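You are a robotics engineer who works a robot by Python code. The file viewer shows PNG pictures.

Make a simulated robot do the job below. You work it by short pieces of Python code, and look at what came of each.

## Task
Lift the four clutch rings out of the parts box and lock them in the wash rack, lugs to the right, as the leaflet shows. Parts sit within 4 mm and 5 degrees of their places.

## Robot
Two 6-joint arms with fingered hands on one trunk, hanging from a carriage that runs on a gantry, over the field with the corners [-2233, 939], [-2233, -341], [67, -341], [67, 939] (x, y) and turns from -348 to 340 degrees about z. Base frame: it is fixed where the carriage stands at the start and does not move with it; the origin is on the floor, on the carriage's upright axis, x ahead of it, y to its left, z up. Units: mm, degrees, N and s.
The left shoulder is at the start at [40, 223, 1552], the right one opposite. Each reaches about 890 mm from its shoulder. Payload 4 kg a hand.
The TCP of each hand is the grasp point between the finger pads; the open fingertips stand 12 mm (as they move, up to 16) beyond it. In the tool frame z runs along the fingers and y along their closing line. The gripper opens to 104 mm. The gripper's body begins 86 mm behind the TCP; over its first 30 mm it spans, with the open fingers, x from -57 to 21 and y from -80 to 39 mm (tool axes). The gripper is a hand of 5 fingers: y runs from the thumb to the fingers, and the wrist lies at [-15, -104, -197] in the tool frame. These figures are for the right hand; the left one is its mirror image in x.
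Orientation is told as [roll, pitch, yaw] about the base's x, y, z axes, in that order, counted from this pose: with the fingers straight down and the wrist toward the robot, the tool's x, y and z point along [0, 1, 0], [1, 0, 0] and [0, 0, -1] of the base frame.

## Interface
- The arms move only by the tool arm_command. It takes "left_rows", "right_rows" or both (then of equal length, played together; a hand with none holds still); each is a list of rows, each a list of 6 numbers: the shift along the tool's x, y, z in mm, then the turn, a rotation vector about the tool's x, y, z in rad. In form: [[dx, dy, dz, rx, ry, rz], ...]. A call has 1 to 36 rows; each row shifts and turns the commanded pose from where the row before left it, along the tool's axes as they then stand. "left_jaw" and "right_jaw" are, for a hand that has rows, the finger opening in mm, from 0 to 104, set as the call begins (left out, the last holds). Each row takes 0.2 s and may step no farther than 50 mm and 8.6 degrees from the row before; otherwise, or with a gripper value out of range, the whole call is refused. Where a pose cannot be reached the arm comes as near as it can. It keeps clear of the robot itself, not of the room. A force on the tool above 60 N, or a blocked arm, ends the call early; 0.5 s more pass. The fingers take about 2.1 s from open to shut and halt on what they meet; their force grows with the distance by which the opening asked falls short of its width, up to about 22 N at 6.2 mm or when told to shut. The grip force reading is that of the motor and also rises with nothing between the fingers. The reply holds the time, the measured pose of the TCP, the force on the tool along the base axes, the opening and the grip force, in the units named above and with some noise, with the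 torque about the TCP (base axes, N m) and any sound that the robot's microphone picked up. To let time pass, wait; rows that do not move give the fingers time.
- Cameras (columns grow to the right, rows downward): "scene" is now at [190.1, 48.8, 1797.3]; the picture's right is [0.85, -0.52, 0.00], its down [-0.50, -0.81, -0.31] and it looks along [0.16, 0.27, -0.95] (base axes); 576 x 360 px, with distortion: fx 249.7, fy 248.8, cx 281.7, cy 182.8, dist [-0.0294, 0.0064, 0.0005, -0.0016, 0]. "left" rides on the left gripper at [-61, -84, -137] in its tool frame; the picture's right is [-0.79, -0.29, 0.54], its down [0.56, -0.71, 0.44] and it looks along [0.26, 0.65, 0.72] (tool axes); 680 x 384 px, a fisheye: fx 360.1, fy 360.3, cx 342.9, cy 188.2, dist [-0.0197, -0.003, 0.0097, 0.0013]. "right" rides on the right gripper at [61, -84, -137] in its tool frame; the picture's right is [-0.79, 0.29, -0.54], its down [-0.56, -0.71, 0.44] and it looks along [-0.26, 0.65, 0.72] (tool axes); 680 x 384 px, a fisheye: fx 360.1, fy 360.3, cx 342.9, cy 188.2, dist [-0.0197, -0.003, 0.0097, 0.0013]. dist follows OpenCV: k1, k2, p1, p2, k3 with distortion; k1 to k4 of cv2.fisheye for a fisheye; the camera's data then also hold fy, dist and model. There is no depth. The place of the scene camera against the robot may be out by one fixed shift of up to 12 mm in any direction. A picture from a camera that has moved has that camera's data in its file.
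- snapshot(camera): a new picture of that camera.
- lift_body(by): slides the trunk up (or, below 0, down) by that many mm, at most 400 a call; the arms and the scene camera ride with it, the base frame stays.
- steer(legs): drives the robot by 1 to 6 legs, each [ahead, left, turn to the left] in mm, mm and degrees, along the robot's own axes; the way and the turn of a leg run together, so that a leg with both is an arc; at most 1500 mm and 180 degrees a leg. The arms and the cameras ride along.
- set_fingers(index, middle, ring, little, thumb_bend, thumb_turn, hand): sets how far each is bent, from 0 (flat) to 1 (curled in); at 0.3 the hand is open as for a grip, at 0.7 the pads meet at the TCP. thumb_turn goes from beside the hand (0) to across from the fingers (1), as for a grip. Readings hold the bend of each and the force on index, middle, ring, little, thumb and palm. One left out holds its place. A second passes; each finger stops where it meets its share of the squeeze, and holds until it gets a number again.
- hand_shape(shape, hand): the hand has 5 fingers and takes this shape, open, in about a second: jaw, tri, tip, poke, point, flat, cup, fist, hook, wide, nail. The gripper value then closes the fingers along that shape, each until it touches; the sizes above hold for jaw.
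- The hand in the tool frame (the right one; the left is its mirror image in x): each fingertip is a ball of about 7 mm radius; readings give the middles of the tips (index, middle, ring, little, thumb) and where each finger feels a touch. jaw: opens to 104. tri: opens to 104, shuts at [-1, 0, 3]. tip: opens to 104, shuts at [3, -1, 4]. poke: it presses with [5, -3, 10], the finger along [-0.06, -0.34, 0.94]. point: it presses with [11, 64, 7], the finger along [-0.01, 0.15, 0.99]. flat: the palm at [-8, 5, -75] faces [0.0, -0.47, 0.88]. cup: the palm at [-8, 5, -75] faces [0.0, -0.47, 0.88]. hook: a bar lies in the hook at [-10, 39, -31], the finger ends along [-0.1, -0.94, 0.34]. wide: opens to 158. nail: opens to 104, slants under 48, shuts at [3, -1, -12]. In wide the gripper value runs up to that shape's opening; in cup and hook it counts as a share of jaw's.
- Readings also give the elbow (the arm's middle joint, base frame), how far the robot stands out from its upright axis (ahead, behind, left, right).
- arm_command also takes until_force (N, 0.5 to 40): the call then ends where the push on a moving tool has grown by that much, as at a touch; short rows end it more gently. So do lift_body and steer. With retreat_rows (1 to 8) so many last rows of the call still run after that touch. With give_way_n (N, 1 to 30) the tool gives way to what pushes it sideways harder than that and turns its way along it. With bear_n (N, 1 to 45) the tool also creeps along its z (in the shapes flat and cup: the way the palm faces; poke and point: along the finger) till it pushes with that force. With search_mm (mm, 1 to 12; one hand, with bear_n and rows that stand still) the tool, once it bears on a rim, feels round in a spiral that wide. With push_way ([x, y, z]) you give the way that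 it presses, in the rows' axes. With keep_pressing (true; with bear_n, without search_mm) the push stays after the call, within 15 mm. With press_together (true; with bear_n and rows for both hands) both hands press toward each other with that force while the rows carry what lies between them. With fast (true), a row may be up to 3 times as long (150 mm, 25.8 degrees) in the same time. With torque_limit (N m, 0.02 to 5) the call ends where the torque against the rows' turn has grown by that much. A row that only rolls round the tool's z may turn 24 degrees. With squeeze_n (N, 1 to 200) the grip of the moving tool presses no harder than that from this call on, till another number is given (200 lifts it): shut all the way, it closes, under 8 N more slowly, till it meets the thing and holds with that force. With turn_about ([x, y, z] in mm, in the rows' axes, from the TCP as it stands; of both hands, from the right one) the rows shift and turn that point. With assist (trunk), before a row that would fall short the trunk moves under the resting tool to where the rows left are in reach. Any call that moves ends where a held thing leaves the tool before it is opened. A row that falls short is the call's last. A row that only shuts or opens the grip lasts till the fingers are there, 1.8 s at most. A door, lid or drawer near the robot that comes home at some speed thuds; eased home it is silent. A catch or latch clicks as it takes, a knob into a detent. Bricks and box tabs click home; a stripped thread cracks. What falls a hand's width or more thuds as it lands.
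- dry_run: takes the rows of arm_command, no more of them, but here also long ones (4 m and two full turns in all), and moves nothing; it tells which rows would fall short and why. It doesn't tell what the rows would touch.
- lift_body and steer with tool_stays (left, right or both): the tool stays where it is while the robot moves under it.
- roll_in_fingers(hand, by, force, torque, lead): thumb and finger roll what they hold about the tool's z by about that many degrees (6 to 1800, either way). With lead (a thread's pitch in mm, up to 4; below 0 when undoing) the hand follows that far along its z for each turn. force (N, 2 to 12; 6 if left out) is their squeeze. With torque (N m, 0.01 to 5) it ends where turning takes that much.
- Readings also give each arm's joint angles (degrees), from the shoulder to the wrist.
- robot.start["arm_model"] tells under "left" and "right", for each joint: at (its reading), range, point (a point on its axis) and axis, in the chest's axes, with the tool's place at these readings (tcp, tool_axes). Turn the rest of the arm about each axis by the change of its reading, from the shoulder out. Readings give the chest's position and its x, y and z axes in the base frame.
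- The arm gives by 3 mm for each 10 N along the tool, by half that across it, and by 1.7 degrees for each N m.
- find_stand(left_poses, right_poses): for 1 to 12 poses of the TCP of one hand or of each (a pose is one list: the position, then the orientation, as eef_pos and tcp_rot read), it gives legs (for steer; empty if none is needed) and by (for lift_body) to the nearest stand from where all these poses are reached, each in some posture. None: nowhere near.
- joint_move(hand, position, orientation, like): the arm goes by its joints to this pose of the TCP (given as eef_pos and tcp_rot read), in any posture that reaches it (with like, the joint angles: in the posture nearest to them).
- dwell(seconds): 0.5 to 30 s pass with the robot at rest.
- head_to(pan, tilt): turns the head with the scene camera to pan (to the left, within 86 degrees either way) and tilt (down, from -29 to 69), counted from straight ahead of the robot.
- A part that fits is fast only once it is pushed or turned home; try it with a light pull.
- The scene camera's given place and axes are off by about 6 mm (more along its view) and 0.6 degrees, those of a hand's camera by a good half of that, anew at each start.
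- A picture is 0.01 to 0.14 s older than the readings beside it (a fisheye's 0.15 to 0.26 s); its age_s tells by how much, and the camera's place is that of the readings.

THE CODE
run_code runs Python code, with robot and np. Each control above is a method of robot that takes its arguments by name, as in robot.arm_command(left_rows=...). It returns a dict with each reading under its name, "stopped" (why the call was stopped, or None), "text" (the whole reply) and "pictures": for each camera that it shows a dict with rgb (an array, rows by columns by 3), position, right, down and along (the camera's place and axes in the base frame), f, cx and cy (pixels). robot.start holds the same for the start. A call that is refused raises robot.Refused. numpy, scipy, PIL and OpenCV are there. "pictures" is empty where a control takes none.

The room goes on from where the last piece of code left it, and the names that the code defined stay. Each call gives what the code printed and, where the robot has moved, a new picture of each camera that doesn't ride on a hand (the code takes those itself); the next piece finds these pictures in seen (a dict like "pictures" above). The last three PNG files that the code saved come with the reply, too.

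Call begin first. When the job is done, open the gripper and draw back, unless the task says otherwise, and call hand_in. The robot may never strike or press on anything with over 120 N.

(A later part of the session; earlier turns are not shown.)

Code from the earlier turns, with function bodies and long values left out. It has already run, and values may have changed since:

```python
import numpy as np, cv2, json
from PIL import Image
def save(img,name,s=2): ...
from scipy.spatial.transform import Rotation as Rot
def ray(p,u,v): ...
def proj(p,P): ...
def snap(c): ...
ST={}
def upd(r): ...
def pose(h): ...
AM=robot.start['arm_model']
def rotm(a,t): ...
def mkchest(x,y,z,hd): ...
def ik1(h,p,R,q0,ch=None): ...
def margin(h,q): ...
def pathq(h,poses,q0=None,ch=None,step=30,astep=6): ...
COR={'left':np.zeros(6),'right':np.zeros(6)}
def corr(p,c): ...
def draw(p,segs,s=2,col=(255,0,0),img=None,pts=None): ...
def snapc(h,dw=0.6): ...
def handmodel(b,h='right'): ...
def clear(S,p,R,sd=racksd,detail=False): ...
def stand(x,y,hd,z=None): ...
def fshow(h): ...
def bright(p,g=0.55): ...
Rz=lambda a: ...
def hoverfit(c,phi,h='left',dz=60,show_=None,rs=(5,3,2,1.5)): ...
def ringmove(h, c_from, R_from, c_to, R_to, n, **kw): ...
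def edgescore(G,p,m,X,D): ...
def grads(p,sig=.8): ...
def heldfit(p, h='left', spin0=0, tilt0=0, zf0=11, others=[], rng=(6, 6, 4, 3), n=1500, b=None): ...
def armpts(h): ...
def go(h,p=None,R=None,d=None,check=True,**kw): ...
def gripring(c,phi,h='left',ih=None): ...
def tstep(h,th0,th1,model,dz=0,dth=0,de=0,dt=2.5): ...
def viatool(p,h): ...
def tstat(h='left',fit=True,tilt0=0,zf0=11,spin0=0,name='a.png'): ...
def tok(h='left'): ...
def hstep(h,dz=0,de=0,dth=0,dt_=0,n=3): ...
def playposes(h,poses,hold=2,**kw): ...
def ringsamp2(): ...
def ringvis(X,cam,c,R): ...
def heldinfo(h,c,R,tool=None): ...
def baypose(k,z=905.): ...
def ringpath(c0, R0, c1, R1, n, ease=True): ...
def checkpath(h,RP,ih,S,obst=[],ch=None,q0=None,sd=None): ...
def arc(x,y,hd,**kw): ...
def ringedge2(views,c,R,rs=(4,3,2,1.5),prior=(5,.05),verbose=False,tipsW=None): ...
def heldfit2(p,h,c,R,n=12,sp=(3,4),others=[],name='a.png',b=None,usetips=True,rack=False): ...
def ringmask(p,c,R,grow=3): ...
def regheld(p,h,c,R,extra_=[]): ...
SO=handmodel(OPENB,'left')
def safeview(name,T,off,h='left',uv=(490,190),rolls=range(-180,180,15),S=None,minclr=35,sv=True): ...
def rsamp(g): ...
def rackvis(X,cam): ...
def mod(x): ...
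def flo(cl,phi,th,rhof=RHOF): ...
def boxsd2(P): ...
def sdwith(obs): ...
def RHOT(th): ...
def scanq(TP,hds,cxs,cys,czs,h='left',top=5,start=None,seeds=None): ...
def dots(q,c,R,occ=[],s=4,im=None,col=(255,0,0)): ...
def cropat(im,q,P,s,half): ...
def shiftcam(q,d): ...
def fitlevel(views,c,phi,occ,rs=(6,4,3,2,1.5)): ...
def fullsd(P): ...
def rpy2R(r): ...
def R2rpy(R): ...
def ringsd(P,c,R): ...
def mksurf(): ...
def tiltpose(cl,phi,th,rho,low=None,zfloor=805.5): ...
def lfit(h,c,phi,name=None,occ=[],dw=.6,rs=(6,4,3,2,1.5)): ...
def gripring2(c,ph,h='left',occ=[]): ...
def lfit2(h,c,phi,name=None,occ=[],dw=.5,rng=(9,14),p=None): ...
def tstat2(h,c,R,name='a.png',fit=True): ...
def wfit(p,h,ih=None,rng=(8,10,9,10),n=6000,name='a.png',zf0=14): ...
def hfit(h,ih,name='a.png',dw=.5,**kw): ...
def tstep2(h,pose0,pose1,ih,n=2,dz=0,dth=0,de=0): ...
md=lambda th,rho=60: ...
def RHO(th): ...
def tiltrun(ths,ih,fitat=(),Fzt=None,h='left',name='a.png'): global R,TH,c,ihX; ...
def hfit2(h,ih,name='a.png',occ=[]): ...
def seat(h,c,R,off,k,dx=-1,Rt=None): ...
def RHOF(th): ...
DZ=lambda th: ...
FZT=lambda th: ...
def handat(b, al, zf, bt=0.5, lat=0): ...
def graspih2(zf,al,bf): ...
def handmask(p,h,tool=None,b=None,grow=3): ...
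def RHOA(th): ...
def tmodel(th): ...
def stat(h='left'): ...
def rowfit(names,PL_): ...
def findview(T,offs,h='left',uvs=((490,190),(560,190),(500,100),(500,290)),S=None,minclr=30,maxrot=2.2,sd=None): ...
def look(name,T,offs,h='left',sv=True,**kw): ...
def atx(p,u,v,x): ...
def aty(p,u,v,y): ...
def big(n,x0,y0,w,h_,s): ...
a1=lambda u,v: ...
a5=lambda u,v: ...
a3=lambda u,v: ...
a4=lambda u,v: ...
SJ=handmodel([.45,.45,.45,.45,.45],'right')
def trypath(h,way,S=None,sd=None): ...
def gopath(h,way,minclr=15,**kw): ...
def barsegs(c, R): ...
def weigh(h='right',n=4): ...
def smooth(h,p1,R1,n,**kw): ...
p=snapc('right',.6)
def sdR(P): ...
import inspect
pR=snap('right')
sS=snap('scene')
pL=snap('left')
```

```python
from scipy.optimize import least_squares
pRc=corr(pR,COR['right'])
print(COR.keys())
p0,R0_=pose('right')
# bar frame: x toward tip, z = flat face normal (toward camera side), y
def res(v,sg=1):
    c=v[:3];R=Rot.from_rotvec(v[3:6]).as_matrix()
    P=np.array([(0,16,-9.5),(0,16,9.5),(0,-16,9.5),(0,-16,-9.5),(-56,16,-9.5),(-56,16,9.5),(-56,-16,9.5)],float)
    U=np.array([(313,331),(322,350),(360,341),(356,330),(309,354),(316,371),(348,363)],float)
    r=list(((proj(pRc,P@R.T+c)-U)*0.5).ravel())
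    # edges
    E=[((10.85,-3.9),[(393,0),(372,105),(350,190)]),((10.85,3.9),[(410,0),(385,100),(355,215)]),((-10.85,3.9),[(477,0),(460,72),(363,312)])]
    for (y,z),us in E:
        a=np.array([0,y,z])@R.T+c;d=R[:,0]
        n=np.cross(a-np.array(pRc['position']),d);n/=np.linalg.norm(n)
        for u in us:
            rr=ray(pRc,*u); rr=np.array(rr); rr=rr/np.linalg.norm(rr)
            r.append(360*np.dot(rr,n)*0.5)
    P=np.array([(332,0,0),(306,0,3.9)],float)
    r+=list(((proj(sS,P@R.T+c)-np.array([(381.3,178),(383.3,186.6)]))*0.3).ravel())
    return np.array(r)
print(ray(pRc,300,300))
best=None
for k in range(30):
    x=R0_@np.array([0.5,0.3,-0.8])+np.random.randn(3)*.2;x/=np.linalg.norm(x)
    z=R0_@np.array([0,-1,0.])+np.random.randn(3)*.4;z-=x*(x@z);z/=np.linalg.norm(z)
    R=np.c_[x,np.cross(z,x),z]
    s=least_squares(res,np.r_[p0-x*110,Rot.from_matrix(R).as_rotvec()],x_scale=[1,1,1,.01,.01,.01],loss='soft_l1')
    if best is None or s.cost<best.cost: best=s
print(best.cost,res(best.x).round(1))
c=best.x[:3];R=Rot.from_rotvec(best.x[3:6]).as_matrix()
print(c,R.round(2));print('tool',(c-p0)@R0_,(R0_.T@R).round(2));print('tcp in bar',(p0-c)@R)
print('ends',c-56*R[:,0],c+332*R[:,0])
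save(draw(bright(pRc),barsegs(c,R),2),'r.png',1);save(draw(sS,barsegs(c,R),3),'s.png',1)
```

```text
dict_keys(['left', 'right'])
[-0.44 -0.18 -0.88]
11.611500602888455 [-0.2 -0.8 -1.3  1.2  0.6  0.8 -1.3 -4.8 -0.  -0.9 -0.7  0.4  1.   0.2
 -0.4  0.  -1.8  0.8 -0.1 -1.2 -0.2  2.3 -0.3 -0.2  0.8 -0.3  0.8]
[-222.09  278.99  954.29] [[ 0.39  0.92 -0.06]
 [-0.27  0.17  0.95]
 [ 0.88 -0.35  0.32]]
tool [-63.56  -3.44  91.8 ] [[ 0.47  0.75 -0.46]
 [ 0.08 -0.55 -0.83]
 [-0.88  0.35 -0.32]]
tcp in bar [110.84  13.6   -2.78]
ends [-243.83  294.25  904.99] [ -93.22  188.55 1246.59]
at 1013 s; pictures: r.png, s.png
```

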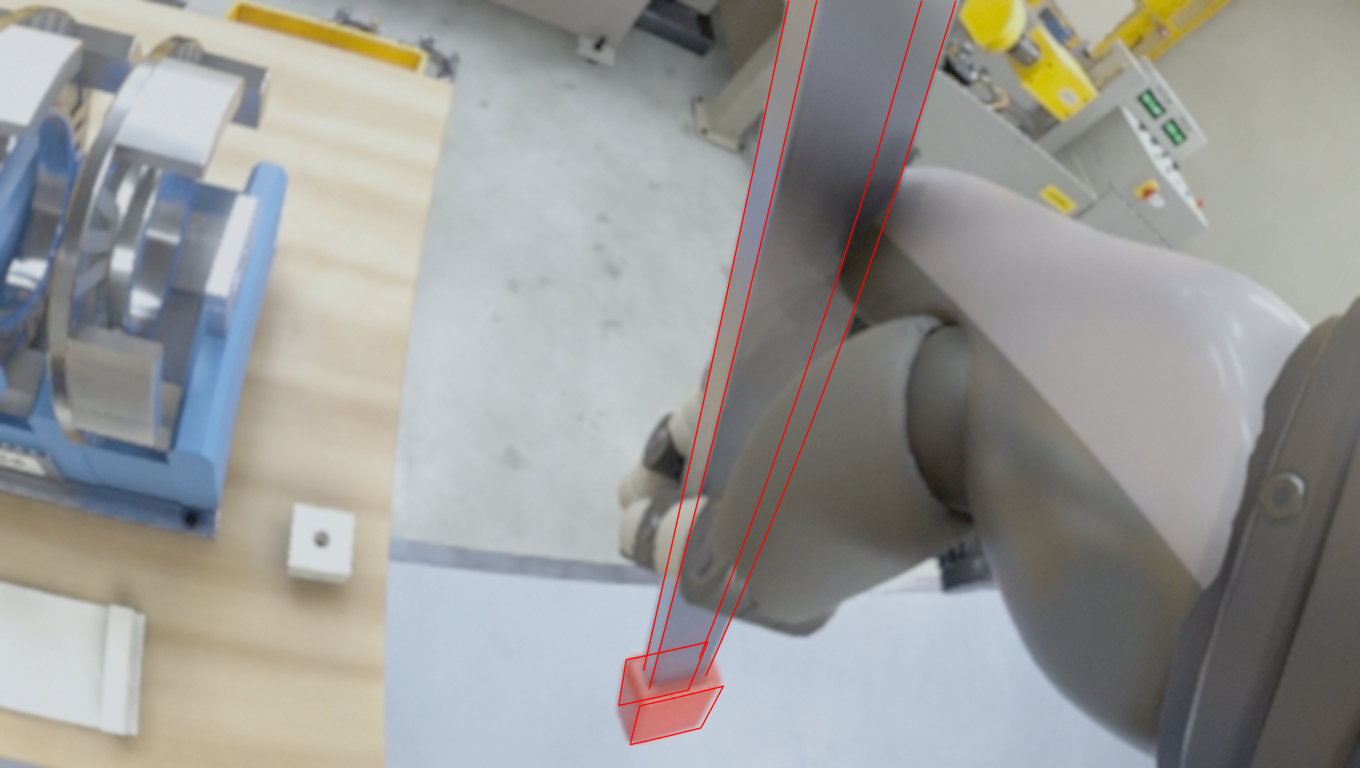

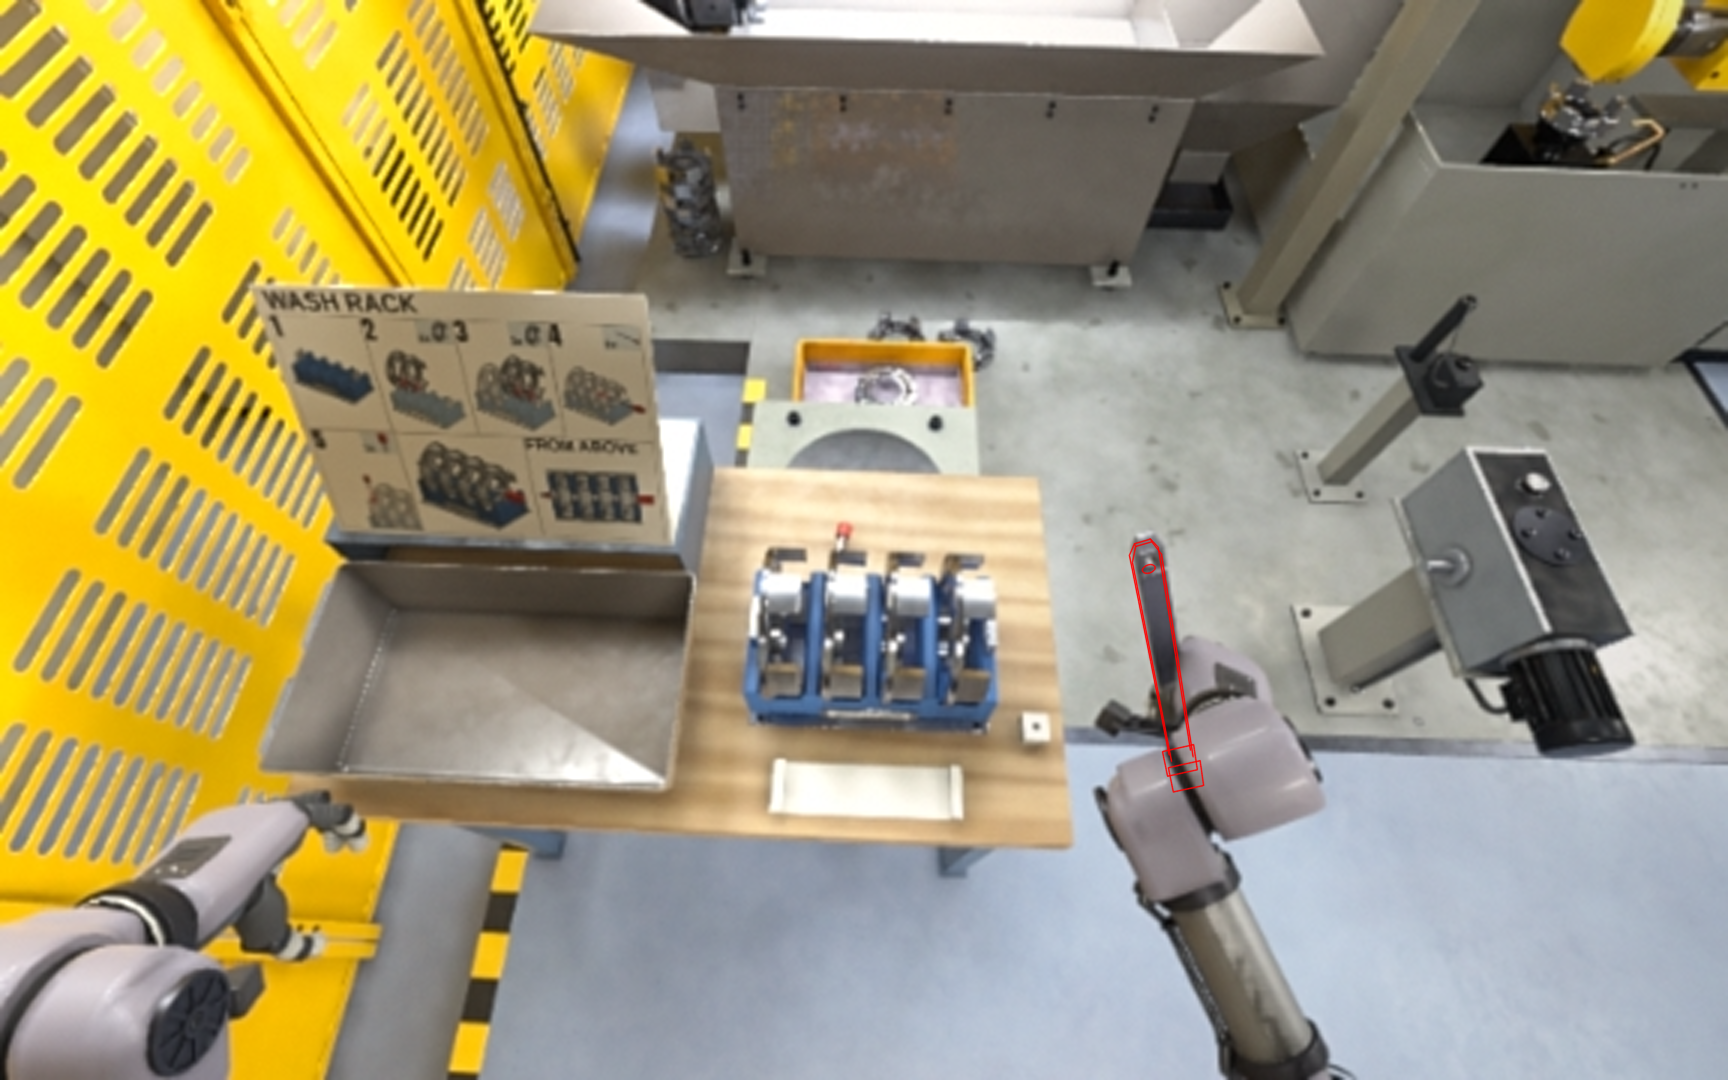

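```python
TB=((c-p0)@R0_, R0_.T@R)   # bar in right tool frame
print({k:(v.min(0).round(),v.max(0).round()) for k,v in SO.items()})
```

```text
{'index': (array([-10.,  30., -78.,   7.]), array([-9., 45.,  4., 10.])), 'middle': (array([ 10.,  33., -78.,   7.]), array([10., 57.,  4., 10.])), 'ring': (array([ 25., -13., -82.,   7.]), array([ 29.,  27., -36.,  10.])), 'little': (array([ 41., -14., -86.,   7.]), array([ 46.,  17., -45.,   9.])), 'thumb': (array([-11., -44., -92.,   8.]), array([ -0., -26.,   3.,  13.])), 'palm': (array([ -10.,  -50., -113.,   11.]), array([ 44.,  22., -81.,  17.])), 'wrist': (array([ -61., -104., -197.,    8.]), array([  15.,  -58., -130.,   45.]))}
at 1013 s; pictures: none, as the robot has not moved
```

```python
def allik(h,p,R,ch=None,n=40):
    rg=np.array(AM[h]['range'],float);out=[];rs=np.random.RandomState(1)
    for k in range(n):
        q0=rs.uniform(rg[:,0],rg[:,1]);q0[0]=rs.uniform(-30,60);q0[1]=rs.uniform(0,60);q0[3]=rs.uniform(30,120)
        q,e=ik1(h,p,R,q0,ch)
        if e<.5 and not any(np.abs(q-o).max()<3 for o in out): out.append(q)
    return out
RLB=np.array([[-1,0,0],[0,0,-1],[0,-1,0]],float).T  # columns: tool axes in bar frame
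def barR(psi,th=90):
    # tip raised by th; top face (z_b) looks to azimuth psi when upright
    a=np.radians(psi);t=np.radians(th);h_=np.array([np.cos(a),np.sin(a),0.]);up=np.array([0,0,1.])
    x=-h_*np.cos(t)+up*np.sin(t);z=h_*np.sin(t)+up*np.cos(t);return np.c_[x,np.cross(z,x),z]
def Rfrombar(cb,Rb): 
    Rt=Rb@TB[1].T;return cb-Rt@TB[0],Rt
for psi in(100,120,140,160,180):
  for xf in (0,100):
    Rb=barR(psi);cb=np.array([xf,275,815+56.])
    pr,Rr=Rfrombar(cb,Rb);qs,w,j=pathq('right',[(pr,Rr)])
    print(psi,xf,'R',pr.round(),np.round(R2rpy(Rr)),qs[-1].round(),round(w,1),'L',[q.round().astype(int).tolist() for q in allik('left',cb+Rb[:,0]*58,Rb@RLB,n=16)])
Rb=barR(180,0)
for hd in(-68,-90,-110):
  for cx in(-300,-150):
    ch=mkchest(cx,700,1480,hd)
    print(hd,cx,[[q.round().astype(int).tolist() for q in allik('left',np.array([x,118.5,907]),Rb@RLB,ch,n=12)] for x in(-290,-70)])
```

```text
100 0 R [ 14. 275. 982.] [  28.   -4. -114.] [-29. -23.   0. 114. -28. -35.  49.] 3.8 L [[10, -19, 0, 39, 97, -57, -47]]
100 100 R [114. 275. 982.] [  28.   -4. -114.] [-20. -23.   0. 103. -27. -32.  50.] 68.5 L [[10, -11, 0, 46, 97, -62, -38], [17, -13, 0, 12, -69, 67, 111]]
120 0 R [ 13. 279. 982.] [ 28.  -4. -94.] [-29. -13.   0. 121.   1. -44.  23.] 0.0 L [[-1, -21, 0, 48, 114, -47, -62]]
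120 100 R [113. 279. 982.] [ 28.  -4. -94.] [-21. -23.   0. 113.  -2. -43.  16.] 32.2 L [[-2, -14, 0, 59, 110, -48, -47], [1, -19, 0, 33, -55, 54, 104]]
140 0 R [ 11. 284. 982.] [ 28.  -4. -74.] [-27.   2.   0. 123.  24. -51.   8.] 0.0 L []
140 100 R [111. 284. 982.] [ 28.  -4. -74.] [-19. -21.   0. 117.  11. -56.  -3.] 0.0 L [[-7, -17, 0, 54, 140, -42, -76]]
160 0 R [  7. 287. 982.] [ 28.  -4. -54.] [-22.  14.   0. 120.  45. -59.  -6.] 0.0 L []
160 100 R [107. 287. 982.] [ 28.  -4. -54.] [-14.  -9.   0. 116.  28. -69. -13.] 0.0 L []
180 0 R [  3. 289. 982.] [ 28.  -4. -34.] [-15.  20.   0. 115.  61. -71. -21.] 0.0 L []
180 100 R [103. 289. 982.] [ 28.  -4. -34.] [ -7.  -2.   0. 111.  42. -81. -24.] 0.0 L []
-68 -300 [[], [[21, -18, 0, 28, -73, 2, -129], [21, -22, 0, 38, -11, -9, 167]]]
-68 -150 [[], []]
-90 -300 [[[13, -21, 0, 36, -112, -17, -81], [10, -19, 0, 59, 135, 20, 30]], [[5, -8, 0, 63, -20, -15, -167]]]
-90 -150 [[], [[8, -17, 0, 46, -92, -12, -100], [7, -11, 0, 64, 156, 19, 15]]]
-110 -300 [[[2, -12, 0, 56, -82, -24, -97], [1, -6, 0, 77, 141, 32, 43]], [[-10, 9, 0, 72, -45, -16, -116]]]
-110 -150 [[[22, -21, 0, 21, -109, -36, -67], [18, -21, 0, 51, 107, 35, 68]], [[-3, -7, 0, 64, -68, -21, -107], [-4, 3, 0, 82, 152, 31, 40]]]
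at 1013 s; pictures: none, as the robot has not moved
```

```python
def Lgrip(phi,flip=False):
    f=np.radians(phi);z=np.array([-np.cos(f),-np.sin(f),0]);y=np.array([0,0,-1.]);R=np.c_[np.cross(y,z),y,z]
    return (np.diag([1,-1,-1.])@R) if flip else R
qL=np.array(ST['left_joint angles'])
for xf in (-30,30):
  for psi in(110,130,150,170):
    Rb=barR(psi);cb=np.array([xf,270,815+56.])
    pr,Rr=Rfrombar(cb,Rb);qs,w,j=pathq('right',[(pr,Rr)])
    s=f'{xf} {psi} R {qs[-1].round()} {w:.0f} |'
    for phi,fl in((20,0),(45,0),(-20,1),(-45,1)):
        ql,wl,jl=pathq('left',[(cb+Rb[:,0]*295,Rb@Lgrip(phi,fl))]);s+=f' {phi},{fl}: {ql[-1].round().astype(int)} {wl:.0f};'
    print(s)
for phi in(20,45):
  q=None
  for th in(90,70,45,20):
    Rb=barR(180,th);foot=np.array([20,280,803.]);cb=foot+Rb@[56,0,9.5]
    ql,wl,jl=pathq('left',[(cb+Rb[:,0]*295,Rb@Lgrip(phi))],q0=q);q=ql[-1];print(phi,th,(cb+Rb[:,0]*295).round(),q.round(),round(wl))
```

```text
-30 110 R [-30. -12.   0. 119. -10. -40.  39.] 0 | 20,0: [  3 -23   0 112  30 -88  -2] 299; 45,0: [ -4 -23   0 109  46 -79  -1] 237; -20,1: [  72  -23    0    2   47 -111 -159] 224; -45,1: [  69  -23    0    2   57 -108 -172] 173;
-30 130 R [-30.   3.   0. 123.  16. -45.  20.] 0 | 20,0: [ -1 -23   0 115  23 -84  11] 334; 45,0: [-14 -23   0 113  47 -65  -1] 276; -20,1: [  71  -23    0    2   51 -103 -146] 217; -45,1: [  29  -23    0   71   59 -115 -142] 184;
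-30 150 R [-27.  17.   0. 122.  40. -50.   5.] 0 | 20,0: [ -1 -23   0 116  14 -85  27] 371; 45,0: [-19 -23   0  77 138 -29 -99] 303; -20,1: [  37  -23    0   65   51 -115 -114] 226; -45,1: [  15  -23    0   98   59 -115 -128] 196;
-30 170 R [-21.  26.   0. 117.  61. -59. -13.] 0 | 20,0: [  7 -23   0 112   1 -94  50] 406; 45,0: [ -20  -23    0   83  164  -13 -118] 318; -20,1: [  23  -23    0   90   50 -115  -98] 235; -45,1: [   5  -23    0  108   56 -105 -124] 221;
30 110 R [-26. -23.   0. 116. -15. -39.  32.] 5 | 20,0: [  5 -23   0 116  25 -92   1] 252; 45,0: [ -3 -23   0 115  40 -83   4] 191; -20,1: [  73  -23    0    2   43 -113 -159] 181; -45,1: [  71  -23    0    2   53 -109 -172] 134;
30 130 R [-25. -12.   0. 120.   9. -49.  12.] 0 | 20,0: [  2 -23   0 118  17 -89  14] 288; 45,0: [-11 -23   0 119  38 -70   9] 232; -20,1: [  73  -23    0    2   47 -105 -145] 177; -45,1: [  27  -23    0   78   56 -115 -141] 145;
30 150 R [-21.   2.   0. 120.  31. -59.  -1.] 0 | 20,0: [  3 -23   0 118   8 -89  30] 325; 45,0: [-19 -23   0 120  38 -56  11] 278; -20,1: [  36  -23    0   68   47 -115 -114] 186; -45,1: [  14  -23    0  102   55 -115 -127] 148;
30 170 R [-15.  11.   0. 116.  49. -69. -14.] 0 | 20,0: [ 10 -23   0 113  -5 -97  50] 359; 45,0: [ -14  -23    0  109  164   38 -121] 303; -20,1: [  22  -23    0   94   46 -115  -98] 190; -45,1: [   6  -23    0  113   52 -108 -120] 174;
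20 90 [  11.  280. 1154.] [  11.  -23.    0.  109.   -9. -100.   61.] 387
20 70 [ 131.  280. 1136.] [  14.  -23.    0.  107.  -10. -108.   71.] 232
20 45 [ 261.  280. 1058.] [   9.  -23.    0.  104.   -7. -102.   79.] 44
20 20 [347. 280. 932.] [ 13.  -1.   0.  77.  34. -86.  84.] 0
45 90 [  11.  280. 1154.] [ -25.  -23.    0.  101.  164.    8. -114.] 308
45 70 [ 131.  280. 1136.] [  -7.  -23.    0.  124.  164.   80. -107.] 159
45 45 [ 261.  280. 1058.] [ -9. -23.   0. 118. 164.  78. -90.] 49
45 20 [347. 280. 932.] [ -5. -17.   0.  96. 164.  63. -66.] 181
at 1013 s; pictures: none, as the robot has not moved
```

```python
print(ST['trunk travel left (down, up)'],ST['robot x, y, heading'])
import time,itertools
t0=time.time();out=[]
qR=np.array(ST['right_joint angles'])
def seedik(h,p,R,ch,seeds):
    b=None
    for q0 in seeds:
        q,e=ik1(h,p,R,np.array(q0,float),ch)
        if e<1 and q[5]<0:
            g=min(margin(h,q),q[3]-15,(abs(q[5])-8)*1.5)
            if b is None or g>b[0]: b=(g,q)
    return b
for psi,cy,cz,dx in itertools.product((140,165,190),(720,820),(1480,1600),(-60,-20,20,60)):
    Rb=barR(psi);cb=np.array([20,270,812+56.]);ch=mkchest(20+dx,cy,cz,-90)
    pr,Rr=Rfrombar(cb,Rb);a=seedik('right',pr,Rr,ch,[[-15,5,0,110,40,-60,0]])
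    if a is None: continue
    for phi in(0,-25):
        b=seedik('left',cb+Rb[:,0]*295,Rb@Lgrip(phi,True),ch,[[20,0,0,90,40,-90,-90]])
        if b: out.append((round(min(a[0],b[0])),psi,cy,cz,dx,phi,a[1].round(),b[1].round()))
out.sort(key=lambda t:-t[0])
for o in out[:14]: print(*o)
print(time.time()-t0)
```

```text
[-655.0, 145.0] [55.8, 686.1, -68.1]
6 140 820 1600 -20 -25 [ 21. -17.   0.  49.  29. -37. -25.] [  33.  -15.    0.   73.   32. -105. -121.]
5 140 820 1600 -20 0 [ 21. -17.   0.  49.  29. -37. -25.] [  52.  -18.    0.   38.   23. -106. -111.]
4 140 820 1600 20 -25 [ 19. -13.   0.  54.  32. -41. -26.] [  33.  -19.    0.   69.   28. -102. -121.]
3 140 820 1600 -60 0 [ 24. -20.   0.  42.  25. -32. -23.] [  49.  -14.    0.   43.   25. -110. -112.]
3 140 820 1600 -60 -25 [ 24. -20.   0.  42.  25. -32. -23.] [  32.  -10.    0.   75.   37. -108. -121.]
3 165 720 1600 -60 -25 [ 12. -20.   0.  61.  31. -59. -44.] [   6.  -20.    0.  110.   23. -104. -105.]
3 165 820 1480 -60 -25 [ 26. -20.   0.  64.  27. -71. -32.] [  29.  -16.    0.  101.   28. -112.  -92.]
2 140 820 1600 20 0 [ 19. -13.   0.  54.  32. -41. -26.] [  57.  -21.    0.   26.   23.  -99. -110.]
2 190 720 1600 -60 0 [ 31. -16.   0.  34.  38. -69. -64.] [  13.  -21.    0.  102.   17. -106.  -71.]
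2 190 820 1480 -60 0 [ 46. -16.   0.  32.  39. -77. -55.] [  36.  -17.    0.   91.   23. -113.  -59.]
1 190 820 1480 -20 0 [ 42. -13.   0.  40.  40. -83. -54.] [  36.  -22.    0.   88.   18. -111.  -60.]
0 165 820 1480 -20 -25 [ 25. -16.   0.  68.  31. -74. -32.] [  30.  -23.    0.   98.   21. -110.  -94.]
1.8985145092010498
at 1013 s; pictures: none, as the robot has not moved
```

```python
def barnow(h='right'):
    p,R=pose(h);return p+R@TB[0],R@TB[1]
def barpts(cb,Rb):
    P=[(x,y,z) for x in np.linspace(0,332,34) for y in(-10.85,10.85) for z in(-3.9,3.9)]+[(x,y,z) for x in(-56,-42,-28,-14,0) for y in(-16,16) for z in(-9.5,9.5)]
    return np.array(P,float)@Rb.T+cb
def full(h='right'):
    print({k[len(h)+1:]:ST[k] for k in ST if k.startswith(h+'_') and k[len(h)+1:] in('eef_pos','tcp_rot','contact_force','moment','finger_gap','bend','finger forces','touch','joint angles')})
full()
p0,R0_=pose('right');R1=Rz(35)@R0_;p1=np.array([20,280,985.])
print(trypath('right',[(p1,R1)],SJ))
for t in np.linspace(0,1,6):
    p=p0+(p1-p0)*t;R=Rz(35*t)@R0_;P=barpts(p+R@TB[0],R@TB[1]);print(fullsd(P).min().round(),P[P[:,2].argmin()].round())
pR0=pR
smooth('right',p1,R1,22)
full();pR=snap('right');save(bright(pR)['rgb'],'r.png',2)
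```

```text
{'eef_pos': [-166.4, 248.5, 1046.2], 'tcp_rot': [0.1, 0.0, -115.6], 'contact_force': [-0.1, 0.8, -4.1], 'moment': [-0.06, -0.08, 0.01], 'finger_gap': 0.0, 'bend': [0.7, 0.7, 0.68, 0.72, 0.68, 1.0], 'finger forces': [5.0, 8.2, 9.1, 0.0, 23.7, 2.6], 'joint angles': [-22.4, 8.8, 0.0, 129.1, -20.6, -83.1, 50.9], 'touch': [[6.1, 13.1, -50.4], [-12.0, 0.5, 3.0], [-24.2, 7.2, 0.3], None, [-0.1, -6.5, -6.1]]}
clr 39.4 err 14.0 jump 8 margin -19.5 [-19. -23.   0. 117. -22. -59.   2.]
(np.float64(39.39430062140943), np.False_)
96.0 [-229.  288.  896.]
84.0 [-196.  286.  884.]
72.0 [-162.  284.  872.]
60.0 [-127.  282.  860.]
47.0 [-91. 279. 847.]
35.0 [-54. 277. 835.]
clr 58.0 err 14.0 jump 8 margin -19.5 [-19. -23.   0. 117. -22. -59.   2.]
Traceback (most recent call last):
  File "code203", line 14, in <module>
    smooth('right',p1,R1,22)
    ~~~~~~^^^^^^^^^^^^^^^^^^
  File "code193", line 7, in smooth
    if not ok or cl<4: raise Short()
                       ^^^^^^^^^^^^^
Short
at 1013 s; pictures: none, as the robot has not moved
```

```python
p0,R0_=pose('right')
for yw in(0,20,35,50,70):
    print(yw,[(x,pathq('right',[(np.array([x,275,985.]),Rz(yw)@R0_)])[0][-1][[1,4,5]].round().astype(int).tolist()) for x in(-60,-30,0,30)])
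SH=handmodel(ST['right_bend'][:5],'right')
for k,v in SH.items():
    B=(v[:,:3]-TB[0])@TB[1];print(k,np.c_[B,v[:,3]][[0,len(B)//2,-1]].round().tolist())
def layR(rho,az=0,th=0):
    return Rz(az)@rotm([0,1,0],np.radians(-th))@rotm([1,0,0],np.radians(-rho))
for rho in(0,30,45,60,75,90):
    Rb=layR(rho);pr,Rr=Rfrombar(np.zeros(3),Rb)
    print(rho,'bar low',barpts(np.zeros(3),Rb)[:136,2].min().round(1),'handle',barpts(np.zeros(3),Rb)[136:,2].min().round(1),{k:((v[:,:3]@Rr.T+pr)[:,2]-v[:,3]).min().round() for k,v in SH.items()},(pr+Rr@[-15,-104,-197]).round())
```

```text
0 [(-60, [-20, -44, -65]), (-30, [-23, -46, -64]), (0, [-23, -45, -64]), (30, [-23, -45, -65])]
20 [(-60, [-15, -27, -61]), (-30, [-21, -32, -59]), (0, [-23, -33, -59]), (30, [-23, -32, -60])]
35 [(-60, [-9, -13, -62]), (-30, [-16, -18, -61]), (0, [-23, -22, -59]), (30, [-23, -22, -60])]
50 [(-60, [-1, 1, -63]), (-30, [-9, -3, -65]), (0, [-16, -8, -64]), (30, [-23, -13, -63])]
70 [(-60, [10, 20, -66]), (-30, [2, 15, -70]), (0, [-6, 10, -71]), (30, [-14, 5, -72])]
index [[187.0, -23.0, -8.0, 10.0], [146.0, -7.0, -19.0, 8.0], [111.0, 16.0, -13.0, 7.0]]
middle [[177.0, -40.0, -1.0, 10.0], [135.0, -24.0, -19.0, 8.0], [104.0, 4.0, -5.0, 7.0]]
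ring [[171.0, -52.0, 14.0, 10.0], [131.0, -38.0, -6.0, 8.0], [99.0, -12.0, 0.0, 7.0]]
little [[166.0, -61.0, 32.0, 9.0], [131.0, -48.0, 15.0, 8.0], [104.0, -28.0, 18.0, 7.0]]
thumb [[195.0, 4.0, 43.0, 12.0], [156.0, 23.0, 39.0, 10.0], [107.0, 20.0, 5.0, 8.0]]
palm [[189.0, -19.0, 2.0, 11.0], [171.0, -44.0, 22.0, 11.0], [194.0, -19.0, 87.0, 17.0]]
wrist [[218.0, -13.0, 95.0, 33.0], [269.0, -10.0, 153.0, 45.0], [257.0, 59.0, 89.0, 15.0]]
0 bar low -3.9 handle -9.5 {'index': np.float64(-28.0), 'middle': np.float64(-27.0), 'ring': np.float64(-15.0), 'little': np.float64(8.0), 'thumb': np.float64(-2.0), 'palm': np.float64(-9.0), 'wrist': np.float64(62.0)} [269. -10. 153.]
30 bar low -8.8 handle -16.2 {'index': np.float64(-26.0), 'middle': np.float64(-17.0), 'ring': np.float64(-1.0), 'little': np.float64(23.0), 'thumb': np.float64(-13.0), 'palm': np.float64(0.0), 'wrist': np.float64(33.0)} [269.  68. 138.]
45 bar low -10.4 handle -18.0 {'index': np.float64(-27.0), 'middle': np.float64(-13.0), 'ring': np.float64(2.0), 'little': np.float64(26.0), 'thumb': np.float64(-18.0), 'palm': np.float64(4.0), 'wrist': np.float64(6.0)} [269. 101. 115.]
60 bar low -11.3 handle -18.6 {'index': np.float64(-27.0), 'middle': np.float64(-13.0), 'ring': np.float64(4.0), 'little': np.float64(27.0), 'thumb': np.float64(-23.0), 'palm': np.float64(6.0), 'wrist': np.float64(-22.0)} [269. 128.  85.]
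75 bar low -11.5 handle -17.9 {'index': np.float64(-25.0), 'middle': np.float64(-12.0), 'ring': np.float64(5.0), 'little': np.float64(25.0), 'thumb': np.float64(-26.0), 'palm': np.float64(-2.0), 'wrist': np.float64(-49.0)} [269. 145.  49.]
90 bar low -10.8 handle -16.0 {'index': np.float64(-23.0), 'middle': np.float64(-11.0), 'ring': np.float64(5.0), 'little': np.float64(21.0), 'thumb': np.float64(-32.0), 'palm': np.float64(-21.0), 'wrist': np.float64(-74.0)} [269. 153.  10.]
at 1013 s; pictures: none, as the robot has not moved
```

```python
Rlay=layR(55);clay=np.array([-70,292,826.7])
pl,Rl=Rfrombar(clay,Rlay);print(pl,np.round(R2rpy(Rl)))
ph,Rh=np.array([-15,280,985.]),Rz(55)@R0_
def interp(a,b,t):
    rv=Rot.from_matrix(b[1]@a[1].T).as_rotvec();return (a[0]+(b[0]-a[0])*t,Rot.from_rotvec(rv*t).as_matrix()@a[1])
TP=[interp((ph,Rh),(pl+[0,0,25],Rl),t) for t in np.linspace(0,1,6)]+[(pl,Rl),(pl+[0,0,120],Rl)]
for p,R in TP:
    P=barpts(p+R@TB[0],R@TB[1]);print(p.round(),fullsd(P).min().round(),P[P[:,2].argmin()].round(),clear(SH,p,R,fullsd).round(),(R@TB[1])[:,0].round(2))
o=scanq(TP,(-68,-55,-45,-35,-25,-10),(0,60),(620,686,750,820),(1380,1482),h='right',top=14,start=0,seeds=[[-15,5,0,110,40,-60,0],[10,20,0,70,20,-60,30]])
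```

```text
[ 40.84 297.52 813.96] [-62.   1. -86.]
[-15. 280. 985.] 35.0 [-83. 252. 835.] 60.0 [0.45 0.16 0.88]
[ -4. 284. 956.] 25.0 [-104.  253.  825.] 52.0 [0.63 0.17 0.76]
[  7. 287. 927.] 22.0 [-119.  258.  822.] 45.0 [0.79 0.16 0.6 ]
[ 19. 291. 897.] 23.0 [-129.  267.  823.] 41.0 [0.9  0.12 0.41]
[ 30. 294. 868.] 27.0 [-132.  279.  827.] 44.0 [0.98 0.07 0.21]
[ 41. 298. 839.] 33.0 [-126.  293.  833.] 25.0 [ 1. -0. -0.]
[ 41. 298. 814.] 8.0 [-126.  293.  808.] -0.0 [ 1. -0.  0.]
[ 41. 298. 934.] 64.0 [-126.  293.  928.] 54.0 [ 1. -0.  0.]
4.8 -35 60 750 1482 [5, 22, 25, 14, 9, 7, 8, 5] [-61.  46.   0. 122. -22. -42.  85.] [-10.  -7.   0.  76. -71. -91.  43.]
3.3 -25 0 750 1482 [3, 21, 26, 16, 12, 10, 10, 9] [-63.  42.   0. 124. -24. -48.  92.] [ -7.  -4.   0.  75. -65. -99.  46.]
2.6 -35 60 820 1482 [3, 27, 39, 27, 20, 16, 11, 16] [-63.  66.   0. 114. -22. -37. 107.] [ -3.   1.   0.  70. -64. -90.  41.]
-0.3 -35 0 750 1482 [19, 26, 13, 6, 3, 3, 4, 0] [-45.  28.   0. 125. -10. -53.  55.] [ -1. -10.   0.  67. -74. -93.  44.]
-2.7 -25 0 686 1482 [5, 19, 7, 2, 1, 1, 2, -3] [-61.  19.   0. 128. -28. -47.  70.] [ -11.  -12.    0.   77.  -72. -100.   48.]
-3.4 -45 60 820 1482 [27, 33, 26, 15, 10, 8, -3, 6] [-35.  40.   0. 117.   7. -48.  46.] [  4.  -6.   0.  62. -74. -84.  40.]
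-4.0 -45 60 750 1482 [19, 26, 12, 4, 1, 1, 2, -4] [-42.  30.   0. 125.  -3. -50.  43.] [ -4. -13.   0.  70. -81. -85.  41.]
-4.0 -45 0 820 1380 [12, 20, 13, 4, 0, 0, 1, -4] [-24.  41.   0. 132.  12. -72.  44.] [  8. -13.   0.  74. -79. -91.  25.]
-6.2 -35 60 686 1482 [5, 18, 8, 1, -1, -1, 0, -6] [-61.  26.   0. 128. -24. -42.  66.] [-15. -14.   0.  79. -79. -91.  45.]
-7.2 -35 0 820 1482 [25, 32, 29, 19, 14, 8, -7, 10] [-41.  43.   0. 118.  -2. -49.  63.] [  5.  -3.   0.  61. -68. -91.  43.]
-9.3 -45 0 750 1482 [20, 13, 1, -4, -5, -4, -9, -9] [-29.  14.   0. 124.  -4. -60.  27.] [  4. -16.   0.  59. -83. -88.  44.]
-9.6 -55 60 820 1380 [14, 21, 9, -1, -4, -4, -3, -10] [-16.  34.   0. 130.  18. -74.  28.] [  6. -16.   0.  76. -84. -82.  22.]
-10.6 -35 0 686 1482 [14, 8, -3, -6, -6, -5, -4, -11] [-48.  10.   0. 130. -17. -52.  42.] [ -7. -17.   0.  71. -81. -94.  47.]
-12.2 -55 60 750 1482 [21, 13, -1, -6, -7, -6, -3, -12] [-26.  15.   0. 123.   4. -60.  16.] [ -0. -18.   0.  62. -90. -80.  42.]
at 1013 s; pictures: none, as the robot has not moved
```

```python
ph,Rh=np.array([-25,282,980.]),Rz(55)@R0_
smooth('right',ph,Rh,24)
full();pR=snap('right');save(bright(pR)['rgb'],'r.png',2)
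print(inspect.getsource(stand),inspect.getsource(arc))
```

```text
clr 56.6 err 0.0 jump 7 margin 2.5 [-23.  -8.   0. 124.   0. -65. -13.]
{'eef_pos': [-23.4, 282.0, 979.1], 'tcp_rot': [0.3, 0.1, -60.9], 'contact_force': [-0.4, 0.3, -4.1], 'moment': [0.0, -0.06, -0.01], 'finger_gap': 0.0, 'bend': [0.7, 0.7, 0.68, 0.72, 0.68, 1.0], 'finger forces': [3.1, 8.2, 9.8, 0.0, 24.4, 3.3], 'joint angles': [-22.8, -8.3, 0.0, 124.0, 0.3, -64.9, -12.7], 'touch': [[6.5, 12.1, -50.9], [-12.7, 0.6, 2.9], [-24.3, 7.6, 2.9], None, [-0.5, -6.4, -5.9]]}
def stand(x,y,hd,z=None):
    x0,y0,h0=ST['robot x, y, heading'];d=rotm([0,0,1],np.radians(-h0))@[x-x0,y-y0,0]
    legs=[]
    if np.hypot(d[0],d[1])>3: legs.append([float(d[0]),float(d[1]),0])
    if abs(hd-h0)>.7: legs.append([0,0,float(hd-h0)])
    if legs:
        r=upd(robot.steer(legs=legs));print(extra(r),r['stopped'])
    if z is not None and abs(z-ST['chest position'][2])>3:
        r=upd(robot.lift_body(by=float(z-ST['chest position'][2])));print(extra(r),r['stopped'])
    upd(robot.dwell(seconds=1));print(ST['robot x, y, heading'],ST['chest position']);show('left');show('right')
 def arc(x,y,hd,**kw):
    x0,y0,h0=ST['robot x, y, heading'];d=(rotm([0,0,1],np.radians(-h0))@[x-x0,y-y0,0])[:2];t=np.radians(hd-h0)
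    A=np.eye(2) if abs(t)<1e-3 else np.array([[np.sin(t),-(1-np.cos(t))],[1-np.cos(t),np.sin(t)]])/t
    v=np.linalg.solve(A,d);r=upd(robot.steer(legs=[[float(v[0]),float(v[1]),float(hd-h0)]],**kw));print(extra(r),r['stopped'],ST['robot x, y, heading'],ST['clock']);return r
at 1018 s; pictures: scene, r.png
```

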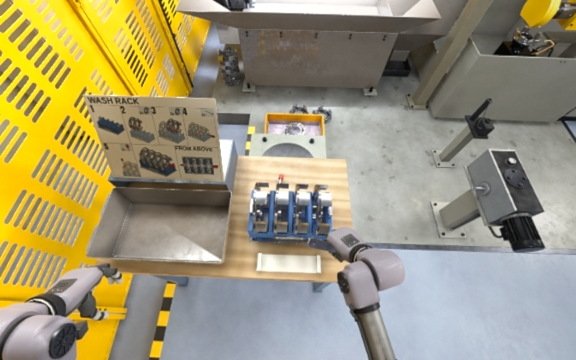

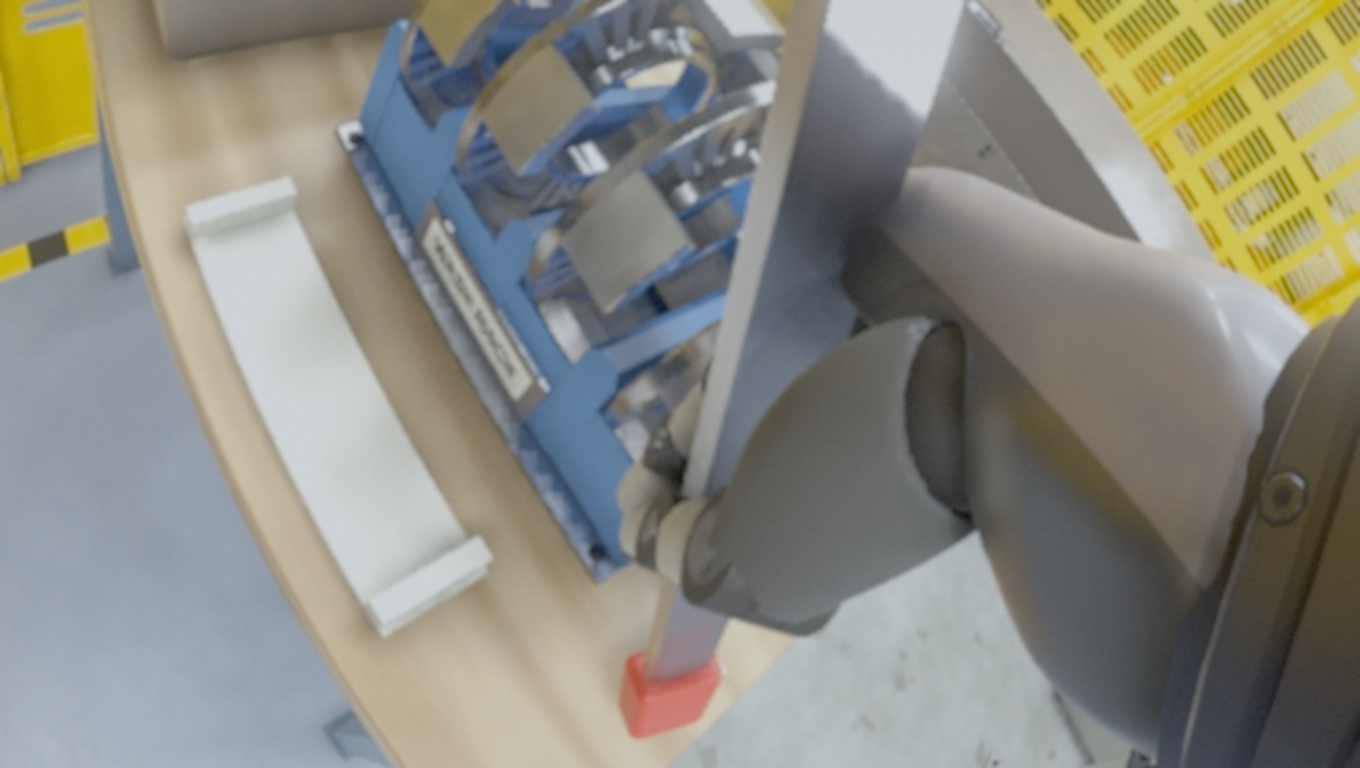

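```python
ph,Rh=pose('right')
TP=[interp((ph,Rh),(pl+[0,0,25],Rl),t) for t in np.linspace(0,1,6)]+[(pl,Rl),(pl+[0,30,100],Rl)]
o=scanq(TP,(-48,-44,-40,-36),(62,),(760,790,820),(1420,1482),h='right',top=10,start=0,seeds=[[-15,5,0,110,40,-60,0]])
q=np.array(ST['right_joint angles'])
for t in np.linspace(0,1,9):
    ch=mkchest(56+6*t,686+104*t,1482,-68+28*t);q,e=ik1('right',ph,Rh,q,ch);print(q.round(),round(e,1))
print(ST['left_elbow'],ST['right_elbow'])
```

```text
5.1 -36 62 820 1482 [5, 27, 39, 27, 19, 15, 10, 11] [-61.  62.   0. 113. -20. -35. 101.] [ -4.  -3.   0.  68. -68. -89.  45.]
5.1 -36 62 790 1482 [5, 25, 34, 21, 15, 12, 12, 6] [-61.  56.   0. 117. -21. -38.  94.] [ -7.  -6.   0.  70. -71. -89.  46.]
2.8 -40 62 790 1482 [15, 28, 29, 17, 11, 9, 9, 3] [-51.  47.   0. 119.  -8. -41.  70.] [ -5.  -8.   0.  67. -75. -87.  45.]
2.6 -40 62 820 1482 [17, 31, 35, 22, 15, 12, 3, 7] [-49.  51.   0. 115.  -5. -39.  72.] [ -2.  -5.   0.  65. -72. -86.  45.]
1.6 -36 62 760 1482 [5, 23, 27, 16, 10, 8, 9, 2] [-61.  48.   0. 120. -21. -40.  87.] [-10.  -9.   0.  72. -74. -90.  47.]
-0.5 -44 62 790 1482 [24, 30, 23, 13, 8, 6, 4, -1] [-42.  39.   0. 120.   0. -45.  52.] [ -3. -10.   0.  65. -78. -85.  45.]
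-1.6 -40 62 760 1482 [14, 26, 22, 12, 7, 5, 6, -2] [-52.  41.   0. 122. -11. -42.  67.] [ -8. -11.   0.  70. -78. -87.  46.]
-2.9 -48 62 820 1420 [18, 23, 24, 11, 6, 4, 5, -3] [-37.  52.   0. 126.  10. -52.  54.] [ -0. -12.   0.  74. -80. -84.  32.]
-4.7 -44 62 760 1482 [21, 27, 17, 8, 4, 3, 4, -5] [-45.  35.   0. 123.  -4. -46.  51.] [ -6. -13.   0.  67. -81. -85.  46.]
-7.5 -48 62 790 1420 [14, 20, 17, 6, 2, 1, 2, -7] [-41.  48.   0. 130.   6. -54.  54.] [ -4. -15.   0.  77. -83. -84.  33.]
[-22.  -9.   0. 124.  -0. -65. -13.] 0.0
[-23.  -3.   0. 124.   1. -64.  -6.] 0.0
[-25.   3.   0. 124.   2. -62.   2.] 0.0
[-27.   9.   0. 124.   3. -60.  10.] 0.0
[-30.  16.   0. 124.   3. -57.  19.] 0.0
[-34.  23.   0. 123.   2. -54.  29.] 0.0
[-39.  30.   0. 122.   1. -50.  40.] 0.0
[-44.  38.   0. 121.  -2. -45.  53.] 0.0
[-51.  47.   0. 119.  -8. -41.  70.] 0.0
[440.0, 778.8, 1178.7] [-126.6, 678.5, 1156.6]
at 1018 s; pictures: none, as the robot has not moved
```

```python
arc(60,800,-40,tool_stays='right')
full();pR=snap('right');save(bright(pR)['rgb'],'r.png',2)
```

```text
[] None [58.8, 798.7, -40.0] 1022.9
{'eef_pos': [-25.1, 281.6, 979.6], 'tcp_rot': [-0.1, 0.2, -60.5], 'contact_force': [0.2, -0.9, -5.1], 'moment': [0.01, -0.05, 0.01], 'finger_gap': 0.0, 'bend': [0.7, 0.7, 0.67, 0.72, 0.68, 1.0], 'finger forces': [3.1, 7.6, 9.5, 0.0, 24.0, 3.5], 'joint angles': [-50.9, 49.1, 0.0, 117.7, -7.8, -39.9, 71.9], 'touch': [[5.5, 13.2, -50.7], [-11.5, 0.0, 3.5], [-24.0, 7.7, 1.5], None, [0.5, -6.1, -5.1]]}
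at 1023 s; pictures: scene, r.png
```

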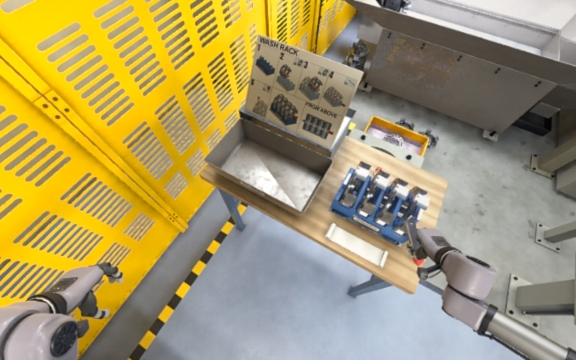

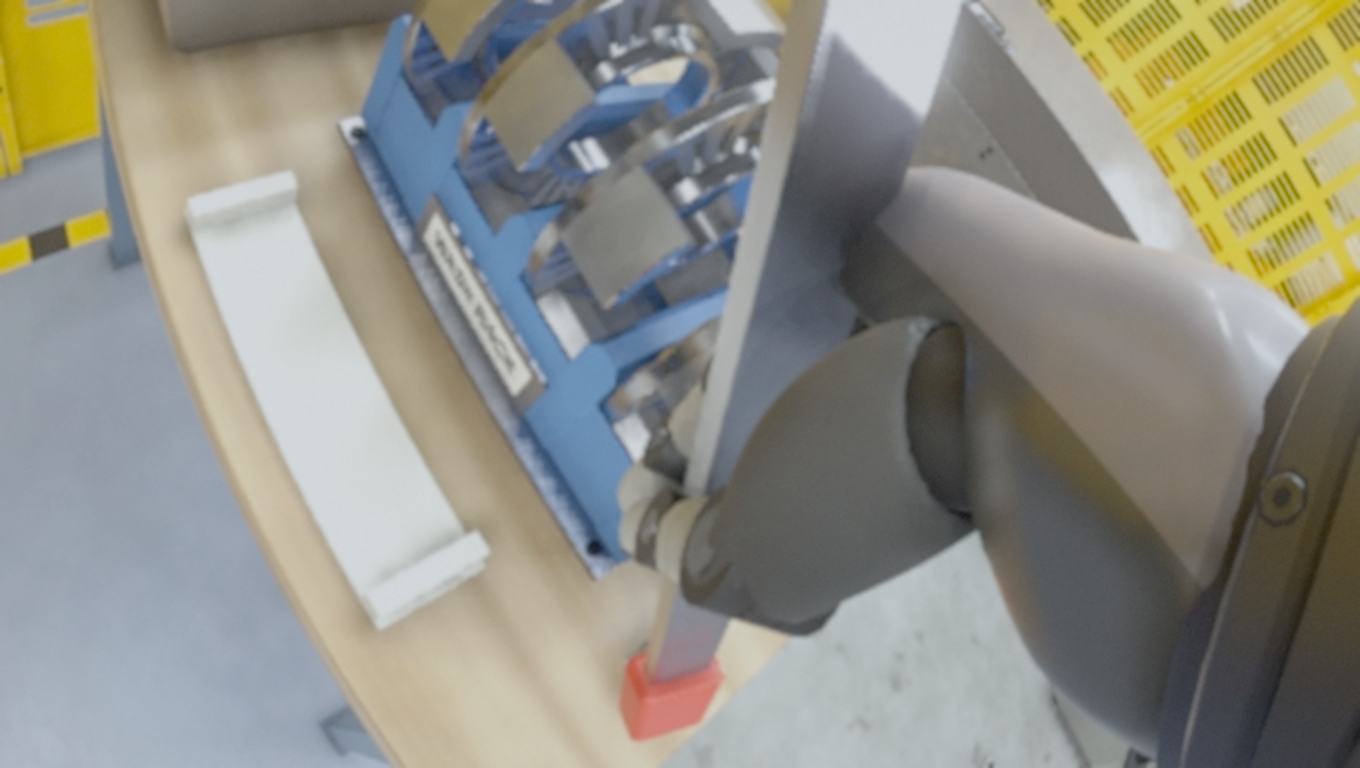

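```python
sS=snap('scene');pRc=corr(pR,COR['right'])
def crop(p,u0,v0,w,h_,s,segs=(),name=None,pts=None):
    im=cv2.resize(np.ascontiguousarray(p['rgb'][v0:v0+h_,u0:u0+w]),None,fx=s,fy=s,interpolation=cv2.INTER_CUBIC)
    for sg in segs:
        sg=np.array(sg,float);P=np.concatenate([np.linspace(sg[i],sg[i+1],12 if len(sg)<6 else 2) for i in range(len(sg)-1)])
        uv=(proj(p,P)-[u0,v0]+.5)*s-.5;cv2.polylines(im,[np.round(np.clip(uv,-1e4,1e4)*16).astype(np.int32)],False,(0,255,0),1,cv2.LINE_AA,4)
    if pts is not None:
        for u in (proj(p,pts)-[u0,v0]+.5)*s-.5: cv2.drawMarker(im,(int(round(u[0])),int(round(u[1]))),(255,255,0),cv2.MARKER_CROSS,12,1)
    if name: save(im,name,1)
    return im
cb,Rb=barnow()
crop(bright(pRc),290,280,100,100,9,name='a.png');crop(sS,370,190,100,100,9,barsegs(cb,Rb),name='b.png');crop(sS,370,190,100,100,9,name='c.png');
```

```text
at 1023 s; pictures: a.png, b.png, c.png
```

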